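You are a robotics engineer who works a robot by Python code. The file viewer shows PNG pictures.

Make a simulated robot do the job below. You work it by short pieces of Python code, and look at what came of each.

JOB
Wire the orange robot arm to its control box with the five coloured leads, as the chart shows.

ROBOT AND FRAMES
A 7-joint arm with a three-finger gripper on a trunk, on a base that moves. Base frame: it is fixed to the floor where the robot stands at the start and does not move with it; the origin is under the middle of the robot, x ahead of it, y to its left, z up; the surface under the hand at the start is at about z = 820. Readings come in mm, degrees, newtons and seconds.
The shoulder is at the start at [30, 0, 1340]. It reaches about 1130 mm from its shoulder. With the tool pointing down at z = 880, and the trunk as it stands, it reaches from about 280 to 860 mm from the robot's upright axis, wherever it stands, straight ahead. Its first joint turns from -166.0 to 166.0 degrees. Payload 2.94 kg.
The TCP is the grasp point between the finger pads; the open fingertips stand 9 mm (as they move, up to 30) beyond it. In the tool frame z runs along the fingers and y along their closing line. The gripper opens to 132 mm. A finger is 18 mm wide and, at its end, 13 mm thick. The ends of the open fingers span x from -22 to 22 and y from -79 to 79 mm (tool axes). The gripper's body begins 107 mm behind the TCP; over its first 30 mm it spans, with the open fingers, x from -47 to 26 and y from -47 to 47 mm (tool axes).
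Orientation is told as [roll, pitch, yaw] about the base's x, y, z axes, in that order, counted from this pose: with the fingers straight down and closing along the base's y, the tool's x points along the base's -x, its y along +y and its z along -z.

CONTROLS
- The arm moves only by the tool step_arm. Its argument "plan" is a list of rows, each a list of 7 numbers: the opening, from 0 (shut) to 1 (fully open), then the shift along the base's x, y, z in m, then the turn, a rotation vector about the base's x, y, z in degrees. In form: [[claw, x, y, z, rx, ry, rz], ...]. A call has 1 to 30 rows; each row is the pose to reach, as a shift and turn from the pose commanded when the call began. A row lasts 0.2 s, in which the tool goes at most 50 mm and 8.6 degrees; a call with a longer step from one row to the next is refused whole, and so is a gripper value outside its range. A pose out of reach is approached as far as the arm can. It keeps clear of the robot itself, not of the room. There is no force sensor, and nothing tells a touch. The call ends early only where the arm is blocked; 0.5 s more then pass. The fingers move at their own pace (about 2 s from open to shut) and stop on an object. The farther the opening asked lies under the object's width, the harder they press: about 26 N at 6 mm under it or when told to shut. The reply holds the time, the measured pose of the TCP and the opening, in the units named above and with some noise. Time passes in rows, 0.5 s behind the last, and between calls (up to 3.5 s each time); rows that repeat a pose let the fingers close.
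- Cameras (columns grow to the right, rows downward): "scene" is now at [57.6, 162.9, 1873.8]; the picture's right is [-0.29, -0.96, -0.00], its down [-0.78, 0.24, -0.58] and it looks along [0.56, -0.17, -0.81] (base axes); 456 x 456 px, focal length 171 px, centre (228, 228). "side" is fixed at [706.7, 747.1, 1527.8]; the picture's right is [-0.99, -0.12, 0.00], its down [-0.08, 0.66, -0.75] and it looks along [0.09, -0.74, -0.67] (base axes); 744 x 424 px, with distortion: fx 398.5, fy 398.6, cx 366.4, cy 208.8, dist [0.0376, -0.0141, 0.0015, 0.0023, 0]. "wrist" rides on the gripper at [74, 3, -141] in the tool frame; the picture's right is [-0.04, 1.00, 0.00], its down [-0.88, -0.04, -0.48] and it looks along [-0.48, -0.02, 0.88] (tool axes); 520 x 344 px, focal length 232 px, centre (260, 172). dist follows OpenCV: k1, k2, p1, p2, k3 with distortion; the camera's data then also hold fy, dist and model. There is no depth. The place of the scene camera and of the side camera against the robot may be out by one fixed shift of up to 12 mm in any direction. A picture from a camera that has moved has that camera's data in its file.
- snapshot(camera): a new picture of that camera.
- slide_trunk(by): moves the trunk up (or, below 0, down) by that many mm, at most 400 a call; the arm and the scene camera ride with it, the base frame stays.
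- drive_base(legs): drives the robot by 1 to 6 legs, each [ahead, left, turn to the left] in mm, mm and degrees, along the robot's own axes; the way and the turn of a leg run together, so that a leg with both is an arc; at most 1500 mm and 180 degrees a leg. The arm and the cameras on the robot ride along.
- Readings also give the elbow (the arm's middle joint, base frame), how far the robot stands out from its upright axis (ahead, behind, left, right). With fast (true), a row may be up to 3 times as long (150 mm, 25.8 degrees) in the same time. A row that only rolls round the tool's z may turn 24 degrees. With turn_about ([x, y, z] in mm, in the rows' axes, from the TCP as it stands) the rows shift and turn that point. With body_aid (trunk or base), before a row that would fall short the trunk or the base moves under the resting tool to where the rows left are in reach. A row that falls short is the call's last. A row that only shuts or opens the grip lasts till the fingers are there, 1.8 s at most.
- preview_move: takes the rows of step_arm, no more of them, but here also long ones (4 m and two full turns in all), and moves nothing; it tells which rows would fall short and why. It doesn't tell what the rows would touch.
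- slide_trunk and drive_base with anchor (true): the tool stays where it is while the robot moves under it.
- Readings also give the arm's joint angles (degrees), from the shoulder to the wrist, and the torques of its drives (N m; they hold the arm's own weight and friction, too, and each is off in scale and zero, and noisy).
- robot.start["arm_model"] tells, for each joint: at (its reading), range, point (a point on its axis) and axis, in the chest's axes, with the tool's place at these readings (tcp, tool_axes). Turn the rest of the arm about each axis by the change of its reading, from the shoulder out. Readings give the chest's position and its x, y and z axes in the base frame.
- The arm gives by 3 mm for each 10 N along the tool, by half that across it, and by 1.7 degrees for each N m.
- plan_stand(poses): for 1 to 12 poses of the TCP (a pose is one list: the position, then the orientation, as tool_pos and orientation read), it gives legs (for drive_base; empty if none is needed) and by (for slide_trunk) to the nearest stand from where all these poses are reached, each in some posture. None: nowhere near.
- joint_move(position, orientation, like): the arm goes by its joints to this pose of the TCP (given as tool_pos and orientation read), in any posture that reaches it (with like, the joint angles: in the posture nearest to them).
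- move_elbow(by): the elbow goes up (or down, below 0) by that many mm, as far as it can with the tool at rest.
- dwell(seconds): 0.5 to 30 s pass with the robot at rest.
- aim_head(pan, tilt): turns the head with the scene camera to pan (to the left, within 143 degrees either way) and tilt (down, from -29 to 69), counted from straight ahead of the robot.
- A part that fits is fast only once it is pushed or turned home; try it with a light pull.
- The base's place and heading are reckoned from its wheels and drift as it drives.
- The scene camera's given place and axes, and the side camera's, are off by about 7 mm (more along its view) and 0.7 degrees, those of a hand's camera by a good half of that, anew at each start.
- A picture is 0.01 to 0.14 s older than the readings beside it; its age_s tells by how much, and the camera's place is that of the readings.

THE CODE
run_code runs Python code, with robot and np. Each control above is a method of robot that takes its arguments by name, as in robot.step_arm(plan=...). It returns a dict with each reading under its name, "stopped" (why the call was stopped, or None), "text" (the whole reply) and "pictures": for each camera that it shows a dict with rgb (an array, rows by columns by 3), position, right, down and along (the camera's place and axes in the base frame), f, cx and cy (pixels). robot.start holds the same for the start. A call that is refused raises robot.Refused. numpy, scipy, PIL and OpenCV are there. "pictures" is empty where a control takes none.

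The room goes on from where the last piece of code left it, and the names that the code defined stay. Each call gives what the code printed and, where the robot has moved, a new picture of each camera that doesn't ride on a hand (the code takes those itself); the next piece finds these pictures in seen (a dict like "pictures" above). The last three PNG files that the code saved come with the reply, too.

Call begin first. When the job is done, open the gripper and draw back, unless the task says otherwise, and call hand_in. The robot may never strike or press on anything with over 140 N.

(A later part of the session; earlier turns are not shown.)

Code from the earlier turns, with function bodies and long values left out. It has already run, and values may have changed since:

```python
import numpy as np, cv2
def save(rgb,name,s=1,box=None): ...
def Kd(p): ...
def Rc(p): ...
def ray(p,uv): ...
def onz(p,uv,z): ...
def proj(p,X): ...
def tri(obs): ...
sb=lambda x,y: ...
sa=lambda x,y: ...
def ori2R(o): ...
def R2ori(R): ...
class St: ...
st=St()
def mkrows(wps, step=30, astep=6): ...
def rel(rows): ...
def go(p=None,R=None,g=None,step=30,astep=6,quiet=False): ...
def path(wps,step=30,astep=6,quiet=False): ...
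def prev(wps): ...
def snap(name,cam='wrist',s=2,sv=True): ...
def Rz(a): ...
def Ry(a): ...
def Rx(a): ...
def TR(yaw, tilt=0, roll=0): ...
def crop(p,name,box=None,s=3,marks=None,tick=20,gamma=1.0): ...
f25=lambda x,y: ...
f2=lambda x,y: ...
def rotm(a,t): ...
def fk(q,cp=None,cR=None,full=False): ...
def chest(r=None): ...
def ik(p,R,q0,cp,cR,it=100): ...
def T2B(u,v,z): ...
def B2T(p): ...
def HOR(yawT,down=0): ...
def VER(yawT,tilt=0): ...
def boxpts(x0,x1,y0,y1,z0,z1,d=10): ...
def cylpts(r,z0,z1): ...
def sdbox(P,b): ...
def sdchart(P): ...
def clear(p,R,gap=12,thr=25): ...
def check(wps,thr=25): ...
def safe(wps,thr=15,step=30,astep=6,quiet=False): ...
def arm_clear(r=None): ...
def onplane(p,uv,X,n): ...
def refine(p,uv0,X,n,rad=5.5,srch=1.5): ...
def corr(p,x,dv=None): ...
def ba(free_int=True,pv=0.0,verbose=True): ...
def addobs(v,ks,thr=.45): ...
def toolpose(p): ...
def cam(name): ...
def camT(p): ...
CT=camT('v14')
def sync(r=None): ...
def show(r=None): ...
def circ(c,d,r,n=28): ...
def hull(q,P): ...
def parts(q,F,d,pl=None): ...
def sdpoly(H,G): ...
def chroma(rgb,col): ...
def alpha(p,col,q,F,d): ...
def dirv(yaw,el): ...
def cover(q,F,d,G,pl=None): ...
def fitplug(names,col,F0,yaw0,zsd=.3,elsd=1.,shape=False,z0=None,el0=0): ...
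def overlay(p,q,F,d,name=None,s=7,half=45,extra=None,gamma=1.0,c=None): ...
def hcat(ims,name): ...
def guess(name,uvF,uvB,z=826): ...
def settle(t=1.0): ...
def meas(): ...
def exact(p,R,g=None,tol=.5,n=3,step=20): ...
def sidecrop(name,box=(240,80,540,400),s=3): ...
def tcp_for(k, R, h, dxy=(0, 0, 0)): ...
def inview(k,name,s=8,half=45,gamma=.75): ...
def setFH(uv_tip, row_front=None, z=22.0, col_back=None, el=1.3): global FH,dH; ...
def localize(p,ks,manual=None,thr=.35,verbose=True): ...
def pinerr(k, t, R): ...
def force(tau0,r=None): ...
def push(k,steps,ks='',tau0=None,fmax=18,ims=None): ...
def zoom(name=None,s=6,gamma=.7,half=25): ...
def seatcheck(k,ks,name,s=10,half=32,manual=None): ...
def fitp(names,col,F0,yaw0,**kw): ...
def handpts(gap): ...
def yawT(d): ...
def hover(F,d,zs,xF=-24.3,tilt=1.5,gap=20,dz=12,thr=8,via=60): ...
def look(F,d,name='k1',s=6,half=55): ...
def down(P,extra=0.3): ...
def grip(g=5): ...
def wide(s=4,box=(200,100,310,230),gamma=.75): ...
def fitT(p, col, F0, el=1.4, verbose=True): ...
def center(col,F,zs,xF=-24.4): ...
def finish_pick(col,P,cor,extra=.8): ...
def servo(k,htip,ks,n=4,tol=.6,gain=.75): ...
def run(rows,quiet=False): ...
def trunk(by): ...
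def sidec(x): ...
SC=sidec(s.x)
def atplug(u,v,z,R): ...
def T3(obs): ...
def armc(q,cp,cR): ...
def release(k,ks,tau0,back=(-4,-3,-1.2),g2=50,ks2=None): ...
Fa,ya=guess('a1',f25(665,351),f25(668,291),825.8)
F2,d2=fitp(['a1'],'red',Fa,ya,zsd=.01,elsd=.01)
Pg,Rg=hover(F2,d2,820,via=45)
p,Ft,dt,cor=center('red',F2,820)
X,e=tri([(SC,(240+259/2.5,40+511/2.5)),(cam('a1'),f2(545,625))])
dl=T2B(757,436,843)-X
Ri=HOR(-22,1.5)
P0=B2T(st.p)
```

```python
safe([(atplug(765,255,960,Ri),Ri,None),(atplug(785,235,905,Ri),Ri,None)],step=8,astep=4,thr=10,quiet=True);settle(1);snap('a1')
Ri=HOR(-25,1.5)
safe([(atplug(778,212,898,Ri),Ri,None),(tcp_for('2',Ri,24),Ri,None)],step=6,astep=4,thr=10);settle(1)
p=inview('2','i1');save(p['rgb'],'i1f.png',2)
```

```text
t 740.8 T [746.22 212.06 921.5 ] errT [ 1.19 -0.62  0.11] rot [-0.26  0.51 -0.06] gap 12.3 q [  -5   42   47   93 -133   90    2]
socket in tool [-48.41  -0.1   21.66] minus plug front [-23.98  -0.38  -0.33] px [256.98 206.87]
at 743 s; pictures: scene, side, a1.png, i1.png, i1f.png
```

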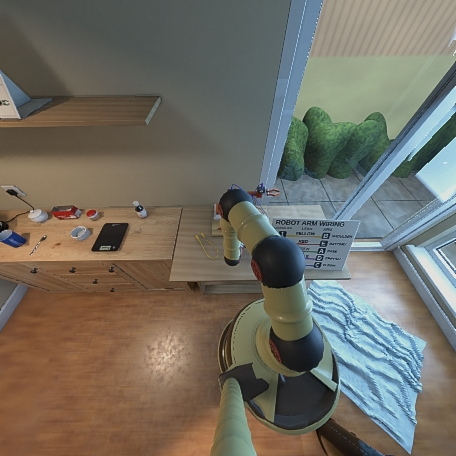

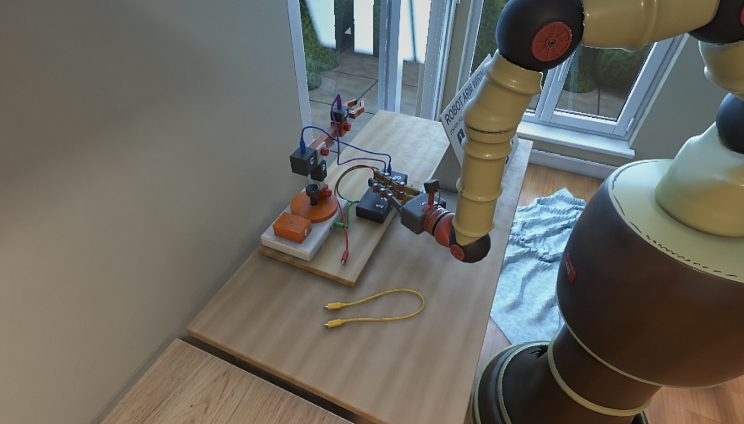

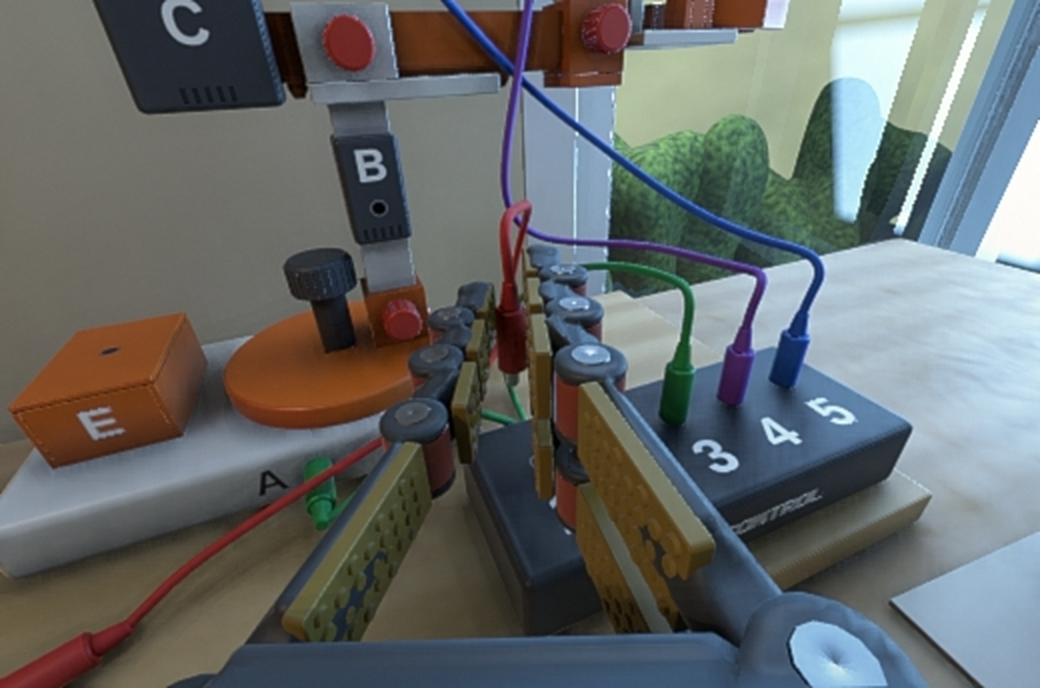

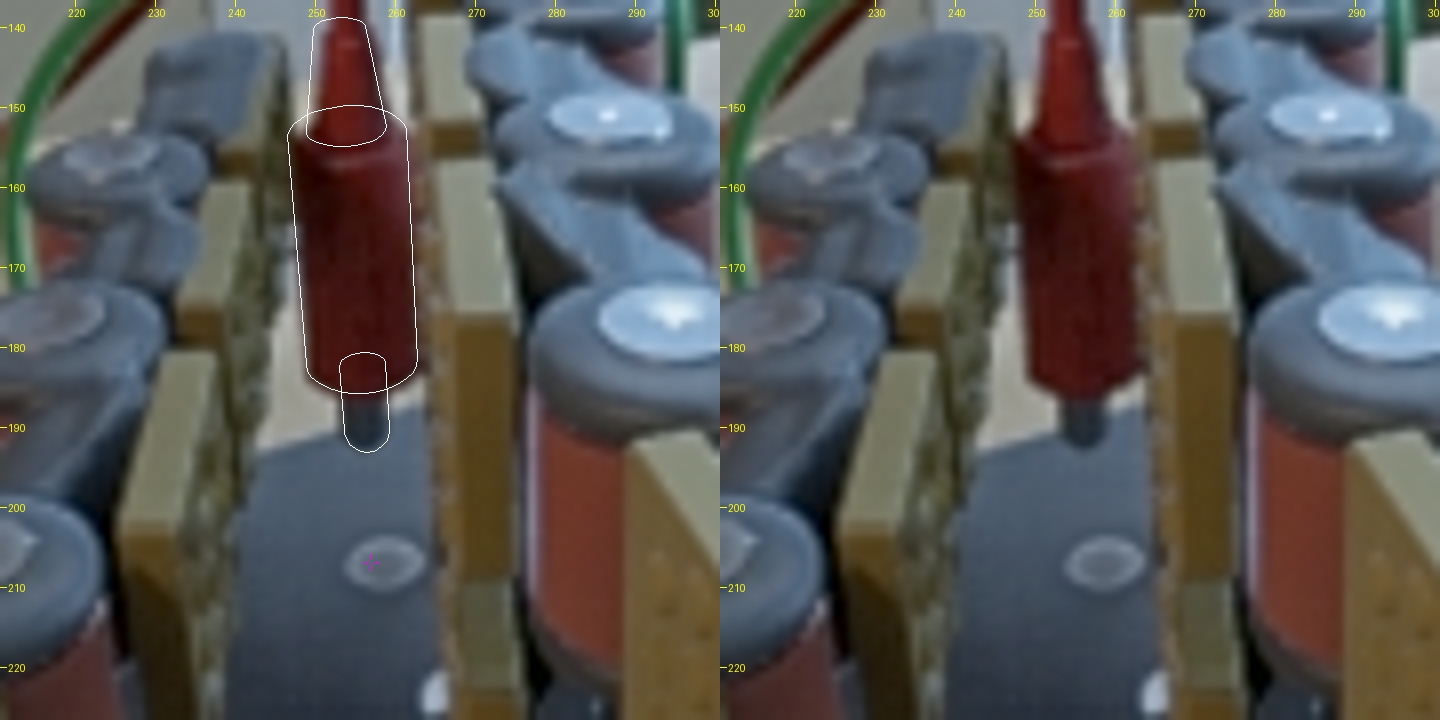

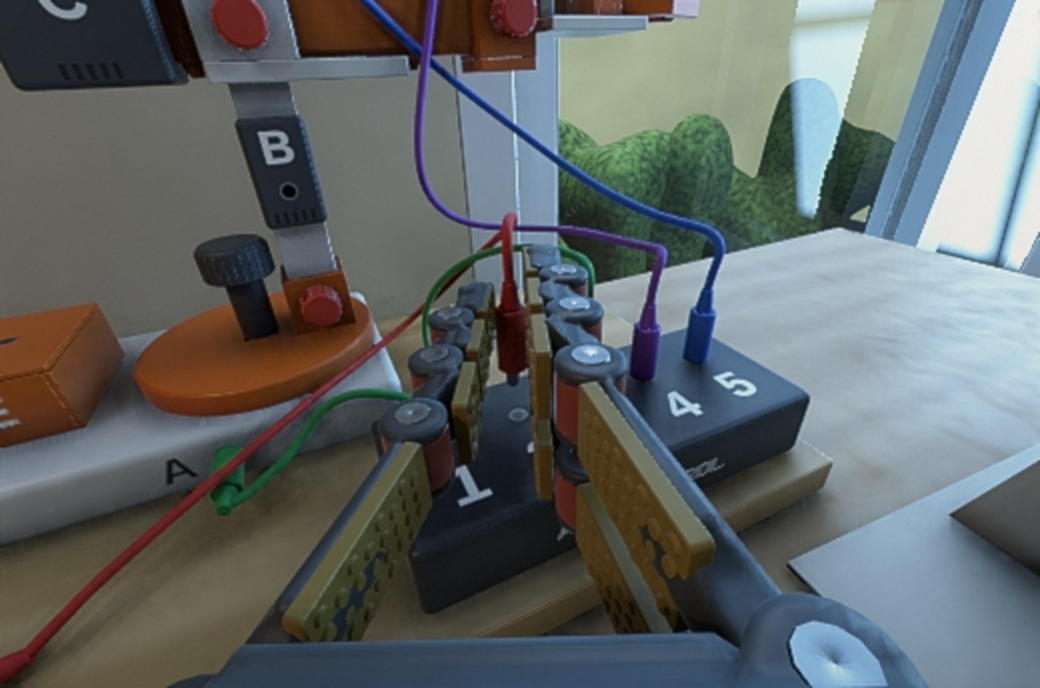

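```python
setFH((255.3,192.7),186.2,22.,254.2)
e,h=servo('2',5,'2B',n=3,tol=.7)
ims=[];tau0=push('2',[3,2,2,2],ks='B',fmax=6,ims=ims);hcat(ims,'i2')
```

```text
FH [-24.43  -0.35  22.  ] dH [-99.91  -3.53   2.27] res [ 0.    0.44 -0.42 -0.  ]
loc {'B': [144.0, 95.2]} dT [-0.17  1.32  0.36] res 0.06
  lateral T [1.1  1.61 0.  ] tool [ 0.03 -1.92  0.32] h 14.34
loc {'B': [140.1, 84.7]} dT [0.07 0.25 1.31] res 0.05
  lateral T [-0.32  0.89  0.  ] tool [-0.02 -0.67 -0.66] h 5.1
loc {'B': [140.2, 84.7]} dT [0.07 0.25 1.3 ] res 0.05
  lateral T [-0.31  0.9   0.  ] tool [-0.02 -0.68 -0.66] h 5.09
cmd h 1.6 meas h 2.1 lat tool [ 0.01 -0.48  0.1 ] F(T) [ 0.3  -0.48  0.29] rot [ 0.07 -0.33 -0.48] gap 12.3
cmd h -0.4 meas h 0.4 lat tool [ 0.02 -1.03  0.37] F(T) [-0.35 -0.14  0.26] rot [ 0.01 -0.29 -0.43] gap 12.3
cmd h -2.4 meas h -0.7 lat tool [-0.04  0.07 -1.28] F(T) [-0.11  0.38 -1.75] rot [-0.04 -0.39 -0.14] gap 12.3
cmd h -4.4 meas h -2.5 lat tool [ 0.01 -0.76  0.42] F(T) [-0.35 -0.77 -4.36] rot [ 0.01 -0.21 -0.07] gap 12.3
at 756 s; pictures: scene, side, i2.png
```

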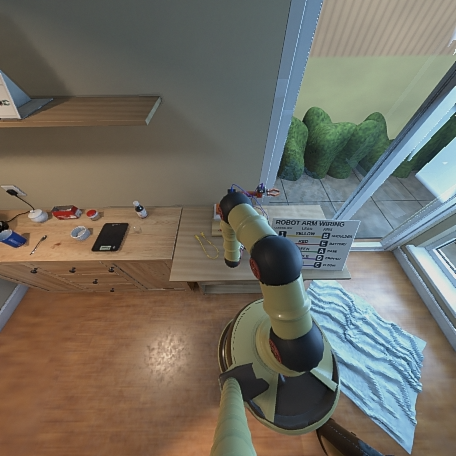

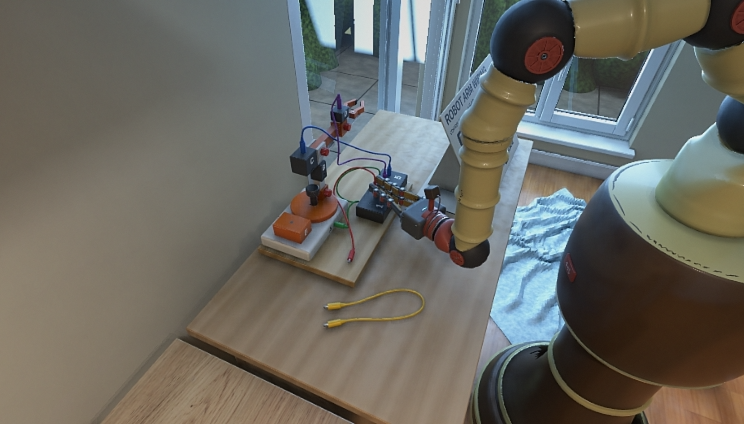

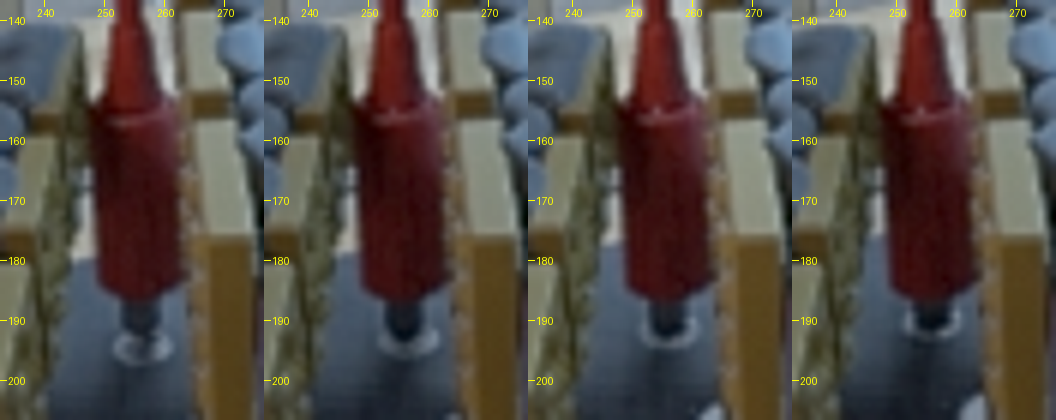

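```python
ims=[];push('2',[2.5,2.5,2.5,2,2,2,2,2],ks='B',tau0=tau0,fmax=17,ims=ims);hcat(ims[-6:],'i2')
```

```text
cmd h -6.9 meas h -3.9 lat tool [ 0.01 -0.75  0.47] F(T) [ 0.3   0.92 -7.11] rot [-0.05 -0.11 -0.09] gap 12.3
cmd h -9.4 meas h -5.1 lat tool [-0.   -0.69 -0.06] F(T) [  2.82   1.16 -10.9 ] rot [-0.19  0.12 -0.06] gap 12.3
cmd h -11.9 meas h -9.6 lat tool [-0.    0.58  0.04] F(T) [ 4.6   0.36 -8.48] rot [-0.18 -0.11 -0.26] gap 12.3
cmd h -13.9 meas h -9.5 lat tool [ 0.03 -0.75  1.28] F(T) [  6.08   0.24 -13.69] rot [-0.25  0.2  -0.12] gap 12.3
cmd h -15.9 meas h -9.4 lat tool [ 0.   -0.97  0.11] F(T) [  4.66  -0.66 -18.26] rot [-0.11  0.52  0.05] gap 12.3
at 761 s; pictures: scene, side, i2.png
```

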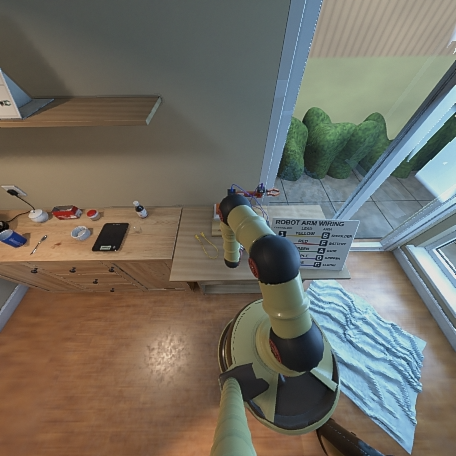

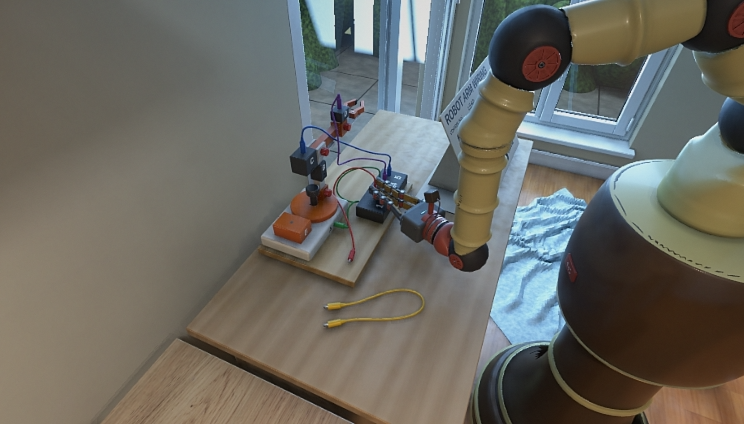

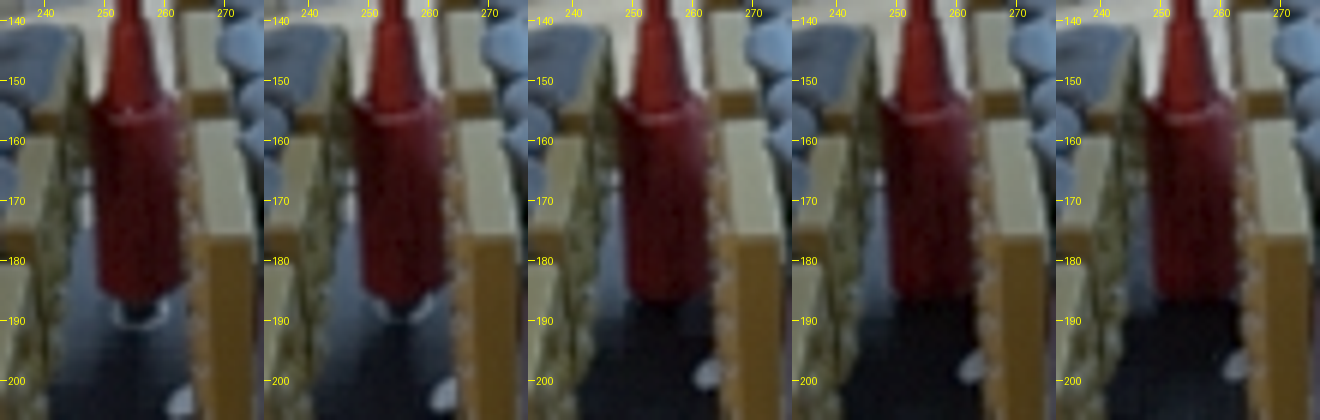

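```python
release('2','B',tau0,ks2='1B',g2=40)
safe([(st.p-st.R[:,2]*40+[0,0,50],None,None),(T2B(650,340,1000),HOR(-45,45),None),(T2B(700,400,950),VER(120,0),None),(T2B(735,410,925),VER(90,0),None)],thr=10);settle()
snap('a1',s=2.5)
```

```text
cmd h -11.9 meas h -9.1 lat tool [-0.01 -0.55 -0.49] F(T) [ 3.82 -1.15 -8.99] rot [-0.08  0.04 -0.16] gap 12.3
cmd h -8.9 meas h -9.0 lat tool [ 0.   -0.81 -0.01] F(T) [-1.59  0.47  1.83] rot [-0.05 -0.41 -0.12] gap 12.3
cmd h -7.7 meas h -9.0 lat tool [ 0.02 -0.79  0.56] F(T) [-1.79  0.07  6.95] rot [ 0.04 -0.58 -0.17] gap 12.3
loc {'1': [223.4, 177.4], 'B': [154.8, 74.6]} dT [-2.2   0.52 -0.37] res 0.31
t 776.7 T [735.19 411.09 925.25] errT [0.19 1.09 0.25] rot [ 0.34  0.11 -0.06] gap 39.6 q [ -4  42  11  89   0  38 -69]
at 778 s; pictures: scene, side, i1.png, i1f.png, a1.png
```

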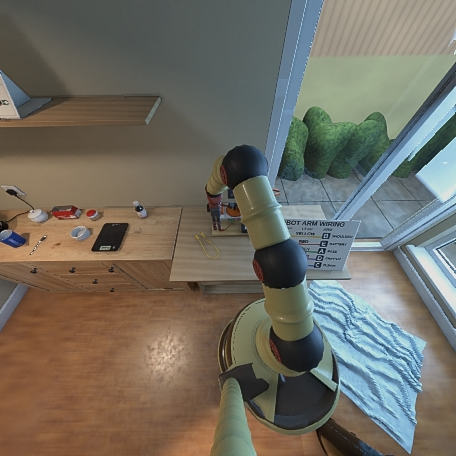

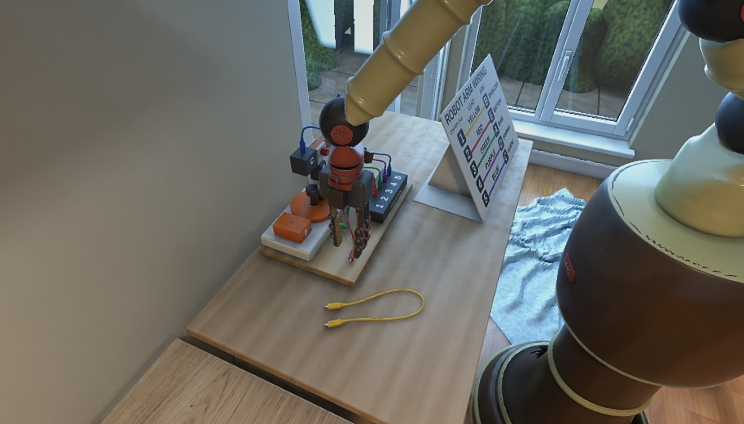

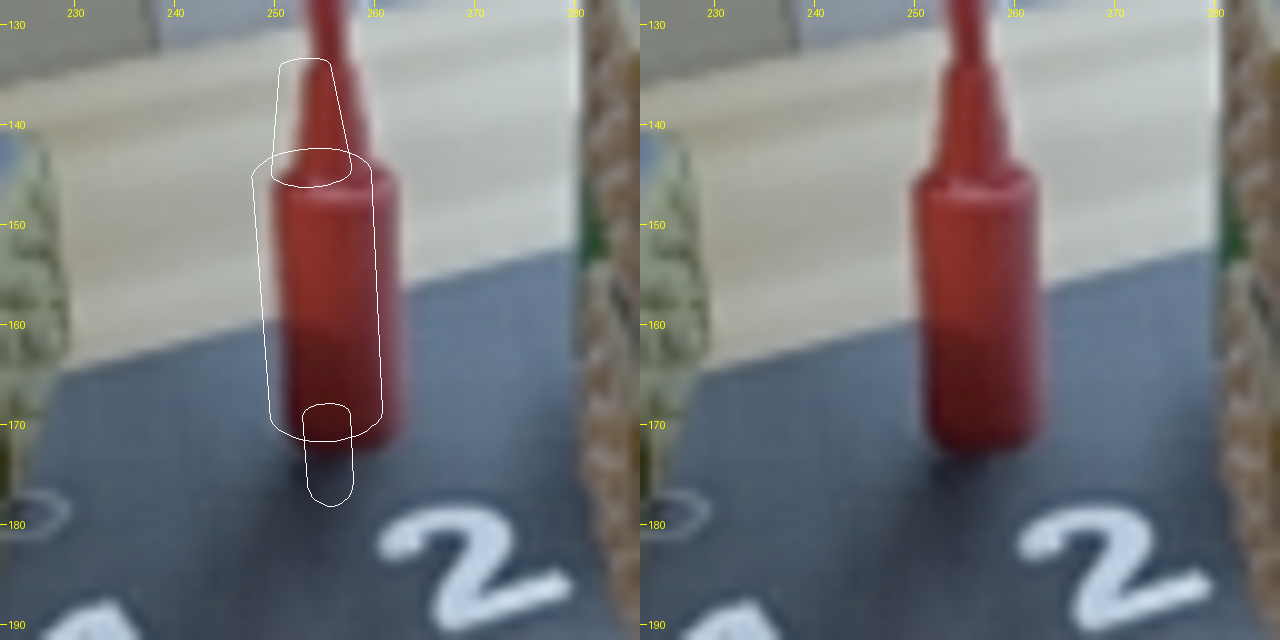

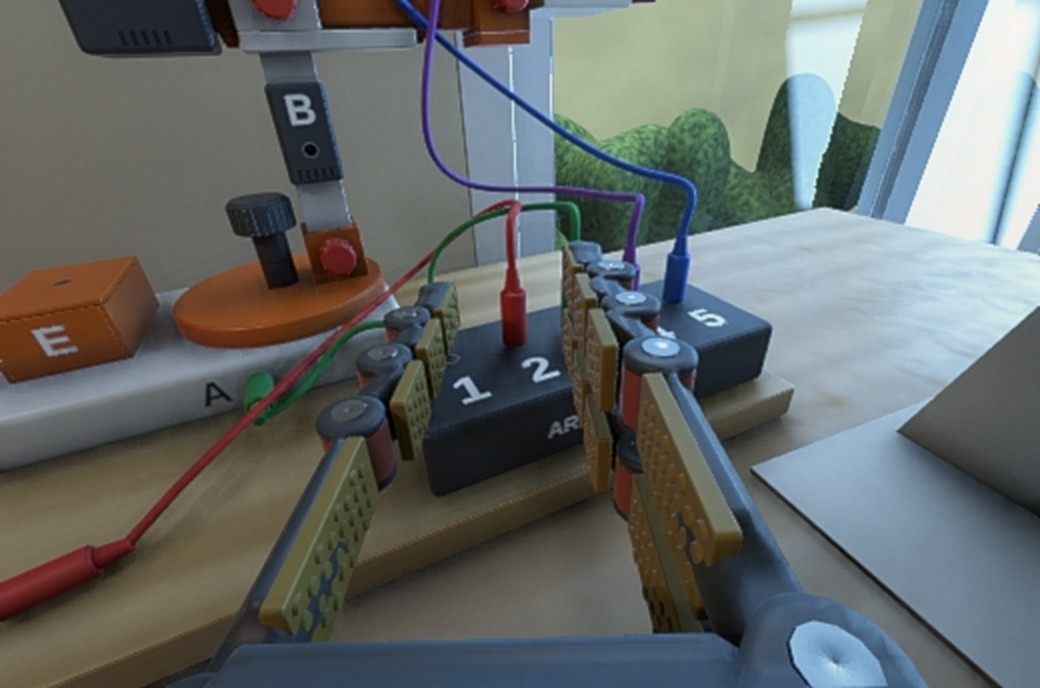

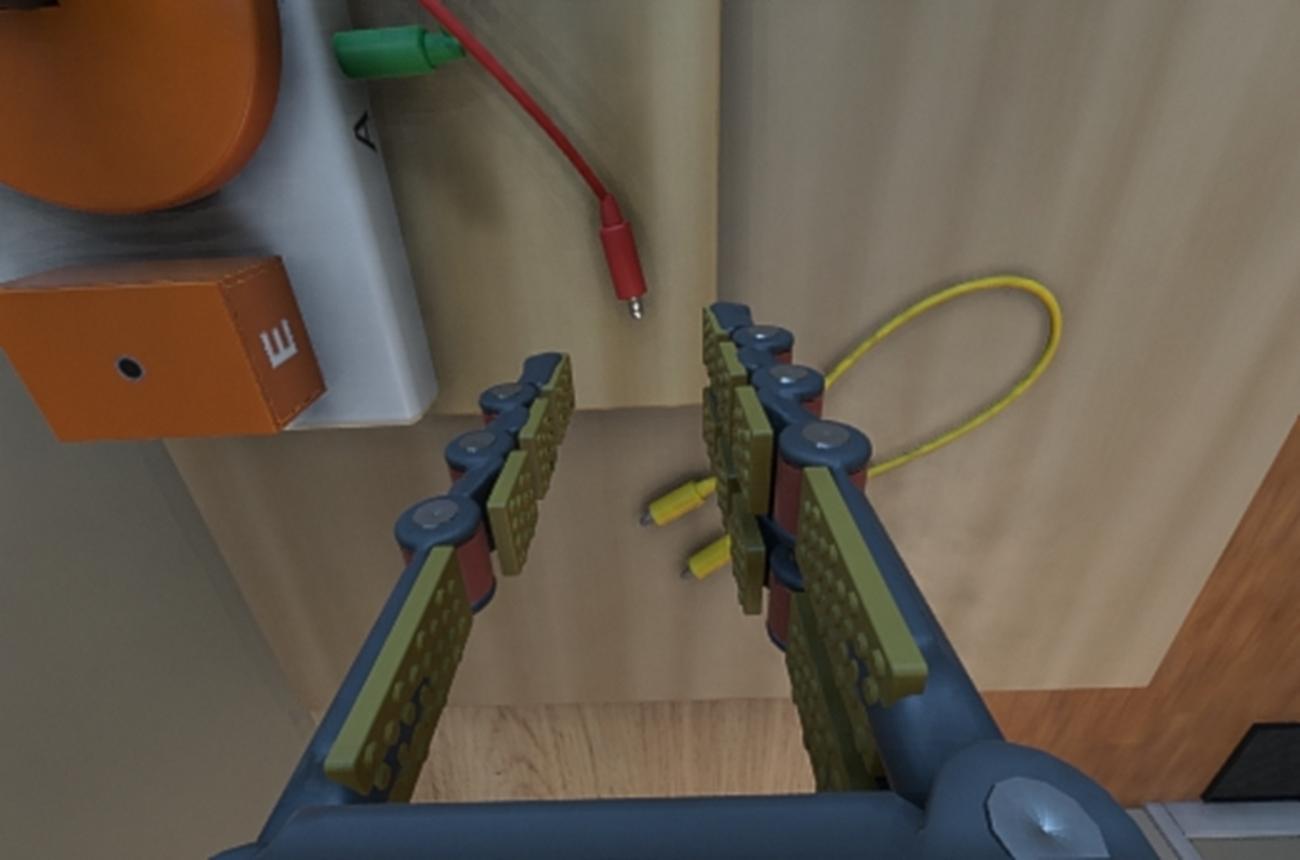

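```python
Fa,ya=guess('a1',f25(632,295),f25(616,227),845.6)
F2,d2=fitp(['a1'],'red',Fa,ya,zsd=.01,elsd=.01)
Pg,Rg=hover(F2,d2,840,via=35,gap=19,thr=5)
p,Ft,dt,cor=center('red',F2,840,xF=-24.2);overlay(p,CT,Ft,dt,'k1',s=6,half=55,gamma=.75);print(B2T(cor))
```

```text
plug T [737.15 399.9  845.6 ] yawT 101.1 el 0.0 r,L [ 6.  26.4] rms 0.32
clear at grip {'fing-table': 19.0, 'fing-board': -0.5}
exact: T [742.18 375.19 880.1 ] res [-0.22 -0.09  1.  ] off [-0.86 -1.31 -0.16] rot [ 0.06  0.09 -0.06] gap 18.8
in tool F [-22.23   0.54  33.99] yaw 0.1 rms 0.1
[ 0.05 -2.   -0.05]
at 783 s; pictures: scene, side, k1.png
```

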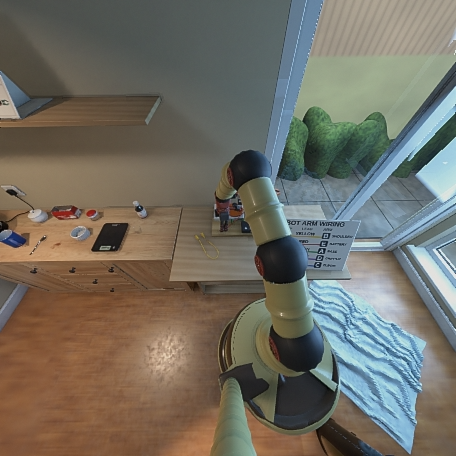

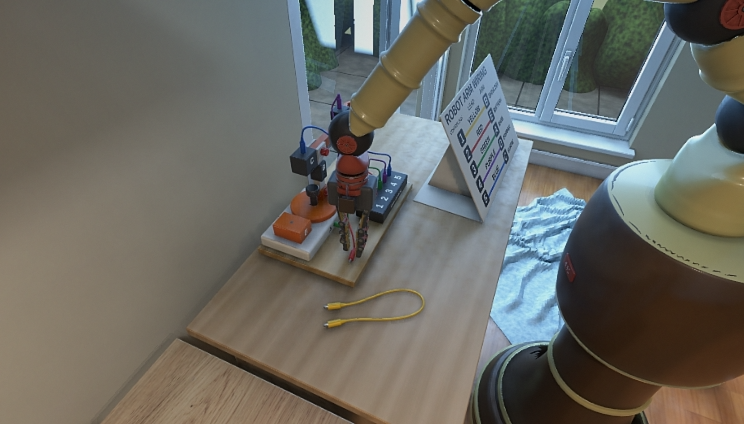

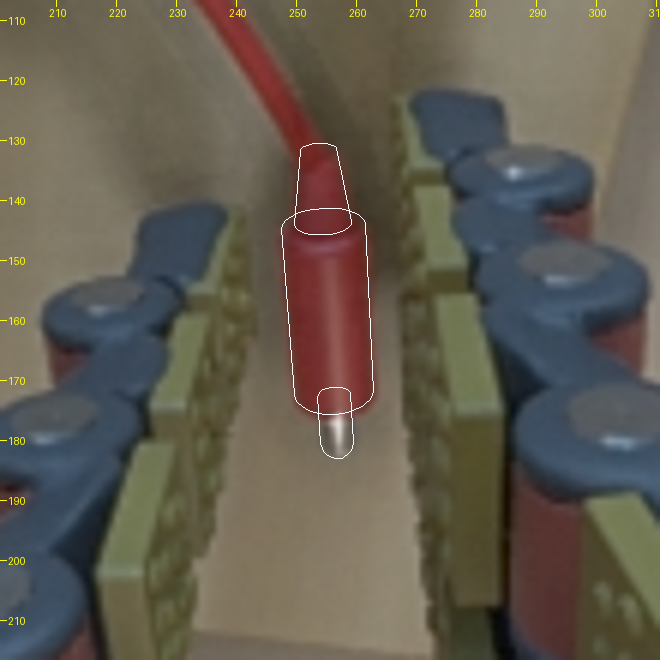

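```python
FH,dH=finish_pick('red',Pg,cor*.8,extra=1.2)
Ri=HOR(-55,1.5)
if 10<st.r['finger_gap']<13:
    print(clear(tcp_for('E',Ri,0),Ri,12,40))
    safe([(T2B(735,385,940),VER(125,0),None),(T2B(745,400,965),HOR(-55,45),None),(T2B(770,410,965),Ri,None),(atplug(850,405,935,Ri),Ri,None),(tcp_for('E',Ri,26),Ri,None)],thr=8,step=12,astep=5);settle()
    p=inview('E','i1');save(p['rgb'],'i1f.png',2)
```

```text
t 784.9 T [742.59 373.75 867.63] errT [1.01 1.38 1.93] rot [-0.07  0.14 -0.12] gap 18.8 q [  0  46  13  88   3  33 -86]
F [ 0.58 -0.37 -3.28]
in tool F [-24.41  -0.56  21.99] yaw 0.3 rms 0.1
gap 12.1
in tool F [-23.7   -0.1   21.99] yaw -1.9 rms 0.12
gap 12.1
{'fing-tbase': np.float64(35.1), 'fing-E': np.float64(1.1), 'fing-tturn': np.float64(29.6)}
t 797.3 T [874.48 417.2  951.64] errT [ 1.67  0.81 -0.2 ] rot [-0.05  0.15 -0.09] gap 12.1 q [-21  75  12  53 -87  91 -40]
socket in tool [-49.48   1.55  22.72] minus plug front [-25.79   1.64   0.73] px [259.   207.05]
at 798 s; pictures: scene, side, k4.png, i1.png, i1f.png
```

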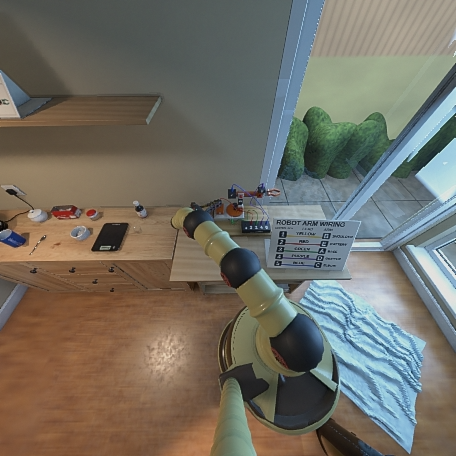

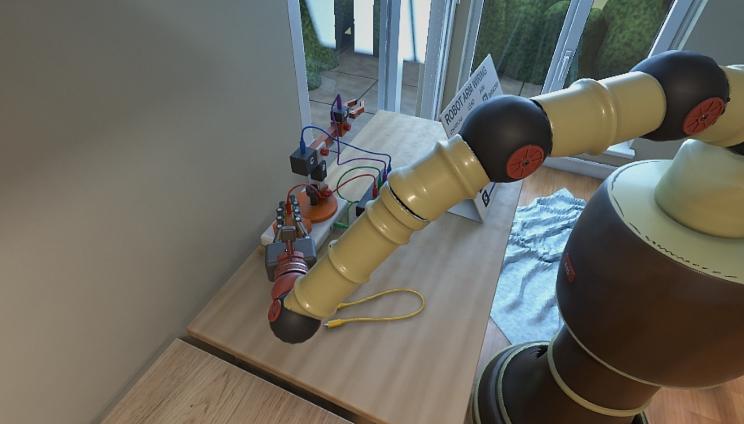

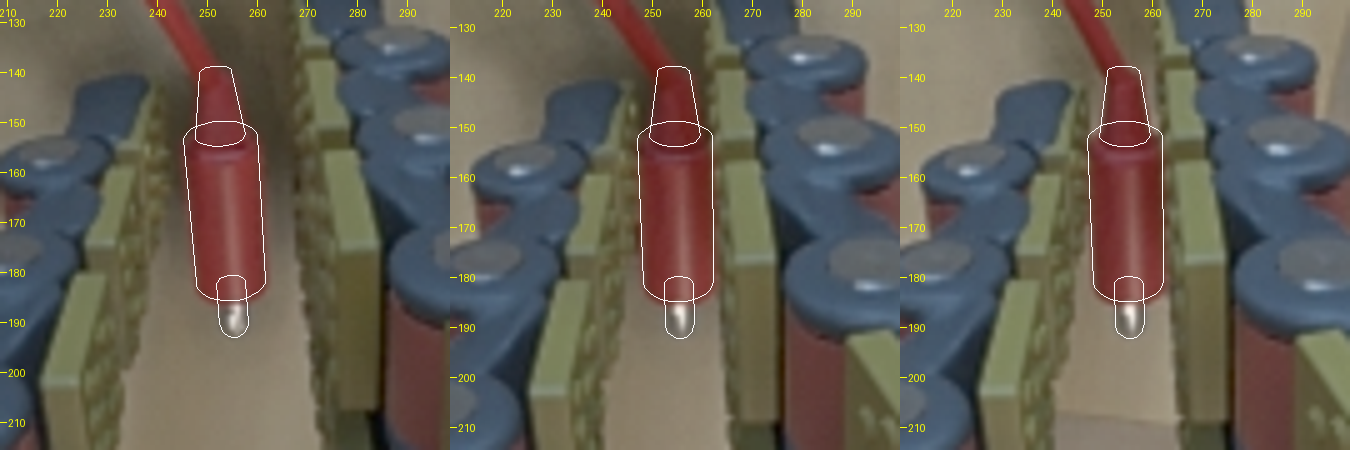

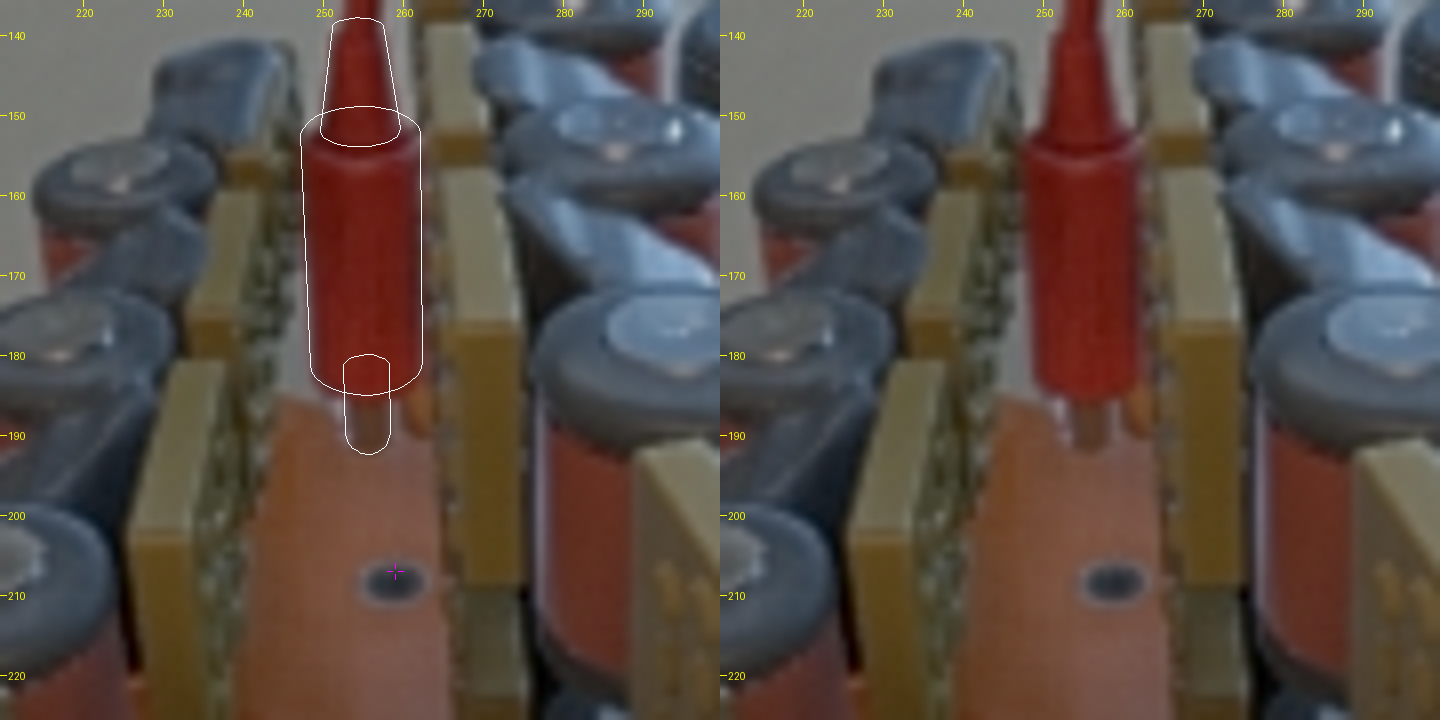

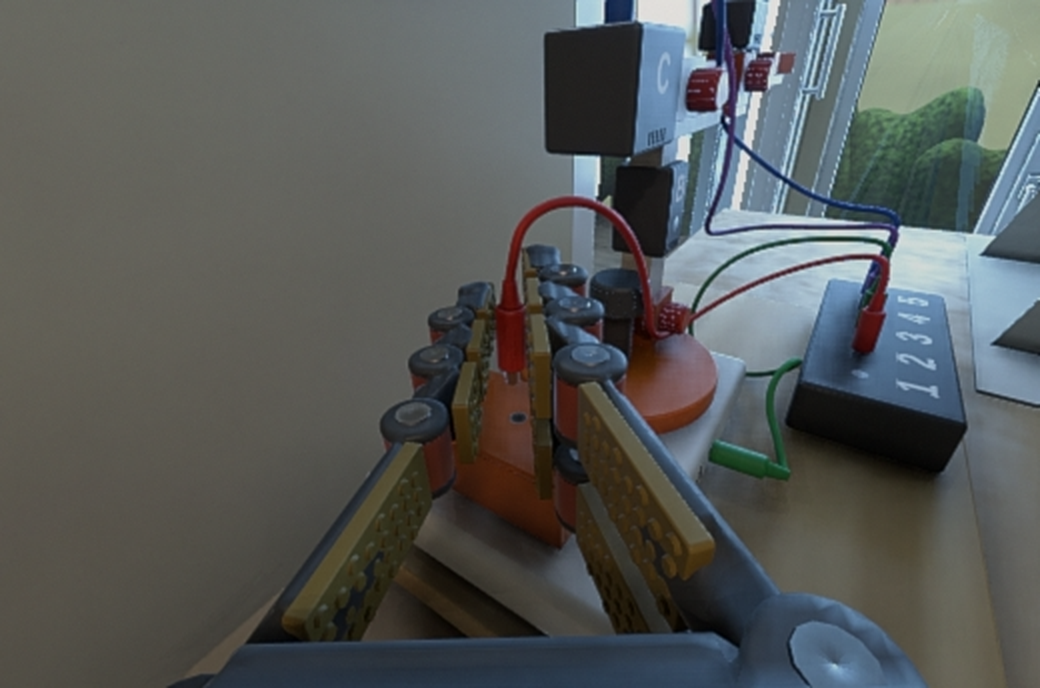

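```python
setFH((255.6,192.3),185.7,22.,254.2)
e,h=servo('E',5,'E1',n=3,tol=.7)
ims=[];tau0=push('E',[3,2,2,2],ks='1',fmax=6,ims=ims);hcat(ims,'i2')
```

```text
FH [-24.02  -0.13  22.  ] dH [-99.93  -2.91   2.27] res [ 0.    0.41 -0.38 -0.  ]
loc {'E': [258.9, 208.5], '1': [431.7, 187.1]} dT [ 0.83 -1.99 -0.12] res 0.46
  lateral T [ 2.85 -0.55  0.  ] tool [ 0.06 -2.02  2.09] h 15.44
loc {'E': [255.9, 193.3], '1': [431.6, 177.8]} dT [ 0.29 -0.05 -2.1 ] res 1.43
  lateral T [-1.25  1.79  0.  ] tool [-0.06 -0.02 -2.18] h 3.16
loc {'E': [255.3, 199.1], '1': [432.0, 179.9]} dT [ 0.81 -1.38 -1.78] res 0.23
  lateral T [ 0.48 -1.59  0.  ] tool [0.04 0.52 1.58] h 5.87
cmd h 4.1 meas h 4.4 lat tool [ 0.02 -1.76  0.63] F(T) [0.04 0.19 0.05] rot [-0.05 -0.07 -0.2 ] gap 12.1
cmd h 2.1 meas h 2.1 lat tool [ 0.03 -0.75  0.99] F(T) [-0.71  0.74  0.09] rot [-0.03 -0.02 -0.23] gap 12.1
cmd h 0.1 meas h 0.2 lat tool [ 0.02 -1.23  0.55] F(T) [-0.27  0.12  0.27] rot [-0.04 -0.02 -0.19] gap 12.1
cmd h -1.9 meas h -1.8 lat tool [ 0.02 -1.    0.58] F(T) [-0.24 -1.22 -2.8 ] rot [ 0.02  0.02 -0.22] gap 12.1
at 806 s; pictures: scene, side, i2.png
```

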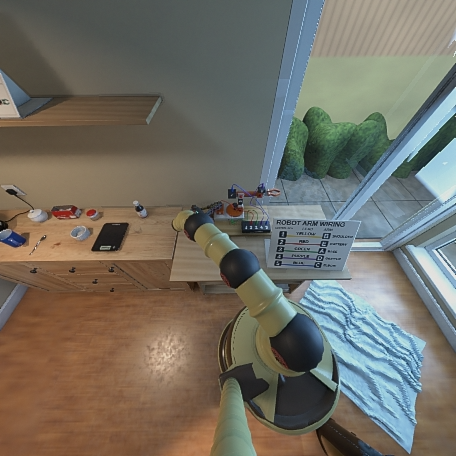

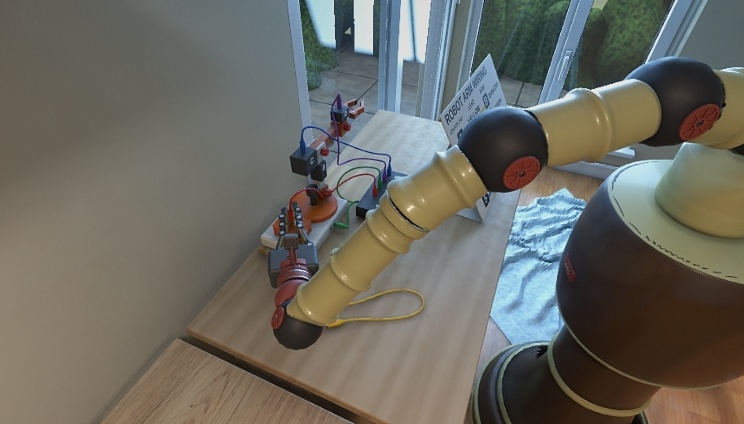

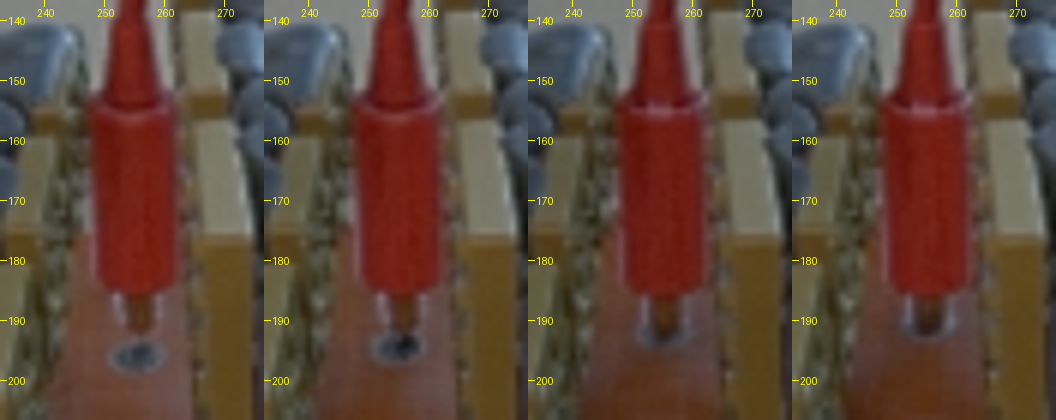

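```python
ims=[];push('E',[2.5,2.5,2.5,2,2,2,2,2],ks='',tau0=tau0,fmax=17,ims=ims);hcat(ims[-6:],'i2')
```

```text
cmd h -4.4 meas h -2.6 lat tool [0.03 0.96 1.33] F(T) [ 0.94 -1.5  -5.09] rot [-0.02  0.2  -0.12] gap 12.1
cmd h -6.9 meas h -4.1 lat tool [-0.01  0.48 -0.31] F(T) [ 1.69 -0.42 -6.59] rot [-0.13  0.25 -0.11] gap 12.1
cmd h -9.4 meas h -5.7 lat tool [-0.    2.06  0.35] F(T) [  3.76   0.39 -10.46] rot [-0.21  0.33 -0.24] gap 12.1
cmd h -11.4 meas h -7.3 lat tool [-0.01  1.07 -0.17] F(T) [ 1.73 -0.28 -7.95] rot [-0.12  0.27 -0.09] gap 12.1
cmd h -13.4 meas h -9.8 lat tool [-0.01  1.44 -0.17] F(T) [ 1.98 -0.2  -9.75] rot [-0.14  0.37 -0.12] gap 12.1
cmd h -15.4 meas h -8.3 lat tool [-0.    0.84  0.09] F(T) [  3.49   0.2  -13.79] rot [-0.21  0.56 -0.16] gap 12.1
cmd h -17.4 meas h -10.3 lat tool [0.01 0.81 1.12] F(T) [  4.27   1.34 -17.68] rot [-0.24  0.75 -0.16] gap 12.1
at 813 s; pictures: scene, side, i2.png
```

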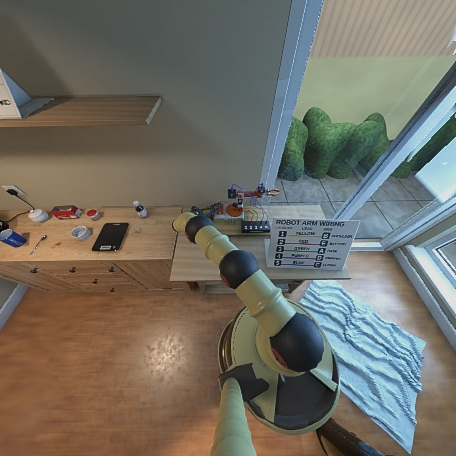

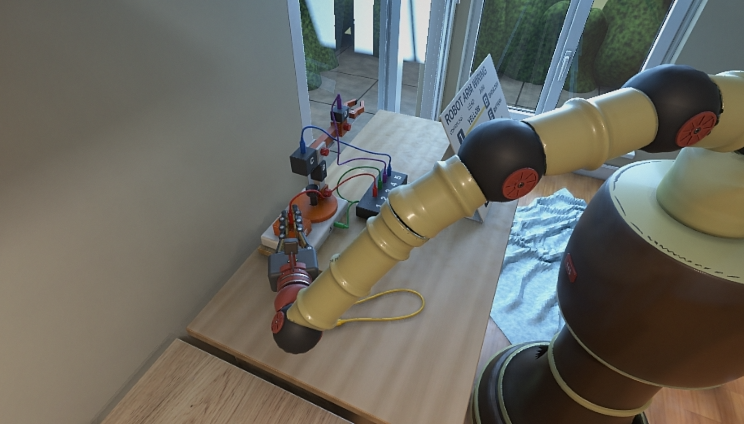

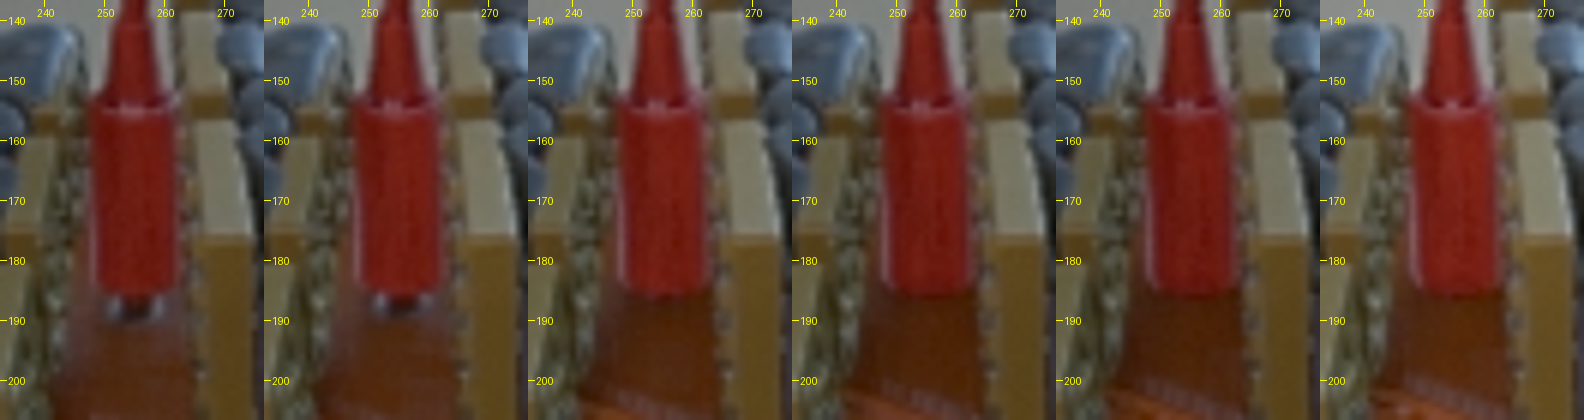

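```python
push('E',[1.5],ks='',tau0=tau0,fmax=25)
release('E','',tau0,back=(-5,-4,-2),ks2='1',g2=50)
safe([(st.p-st.R[:,2]*40+[0,0,40],None,None),(T2B(740,420,990),HOR(-30,15),80/132)],thr=10);settle();snap('r1');sidecrop('s1',(260,120,420,280),5)
```

```text
cmd h -18.9 meas h -8.6 lat tool [0.   0.08 0.22] F(T) [  5.64   0.12 -22.39] rot [-0.38  1.01 -0.02] gap 12.1
cmd h -13.9 meas h -10.3 lat tool [ 0.01 -0.49  0.7 ] F(T) [  2.69  -1.12 -11.8 ] rot [-0.12  0.54 -0.14] gap 12.1
cmd h -9.9 meas h -8.8 lat tool [-0.01 -0.35 -0.45] F(T) [-3.52 -2.84 -0.62] rot [0.16 0.02 0.05] gap 12.1
cmd h -7.9 meas h -8.7 lat tool [-0.01  1.38 -0.4 ] F(T) [-5.44 -2.37  3.34] rot [ 0.24 -0.15 -0.08] gap 12.1
loc {} dT [0. 0. 0.] res None
t 826.8 T [740.05 419.47 994.67] errT [ 0.05 -0.53  4.67] rot [0.08 0.03 0.07] gap 80.7 q [ -27   40   27   95 -101   71  -17]
at 828 s; pictures: scene, side, i1f.png, r1.png, s1.png
```

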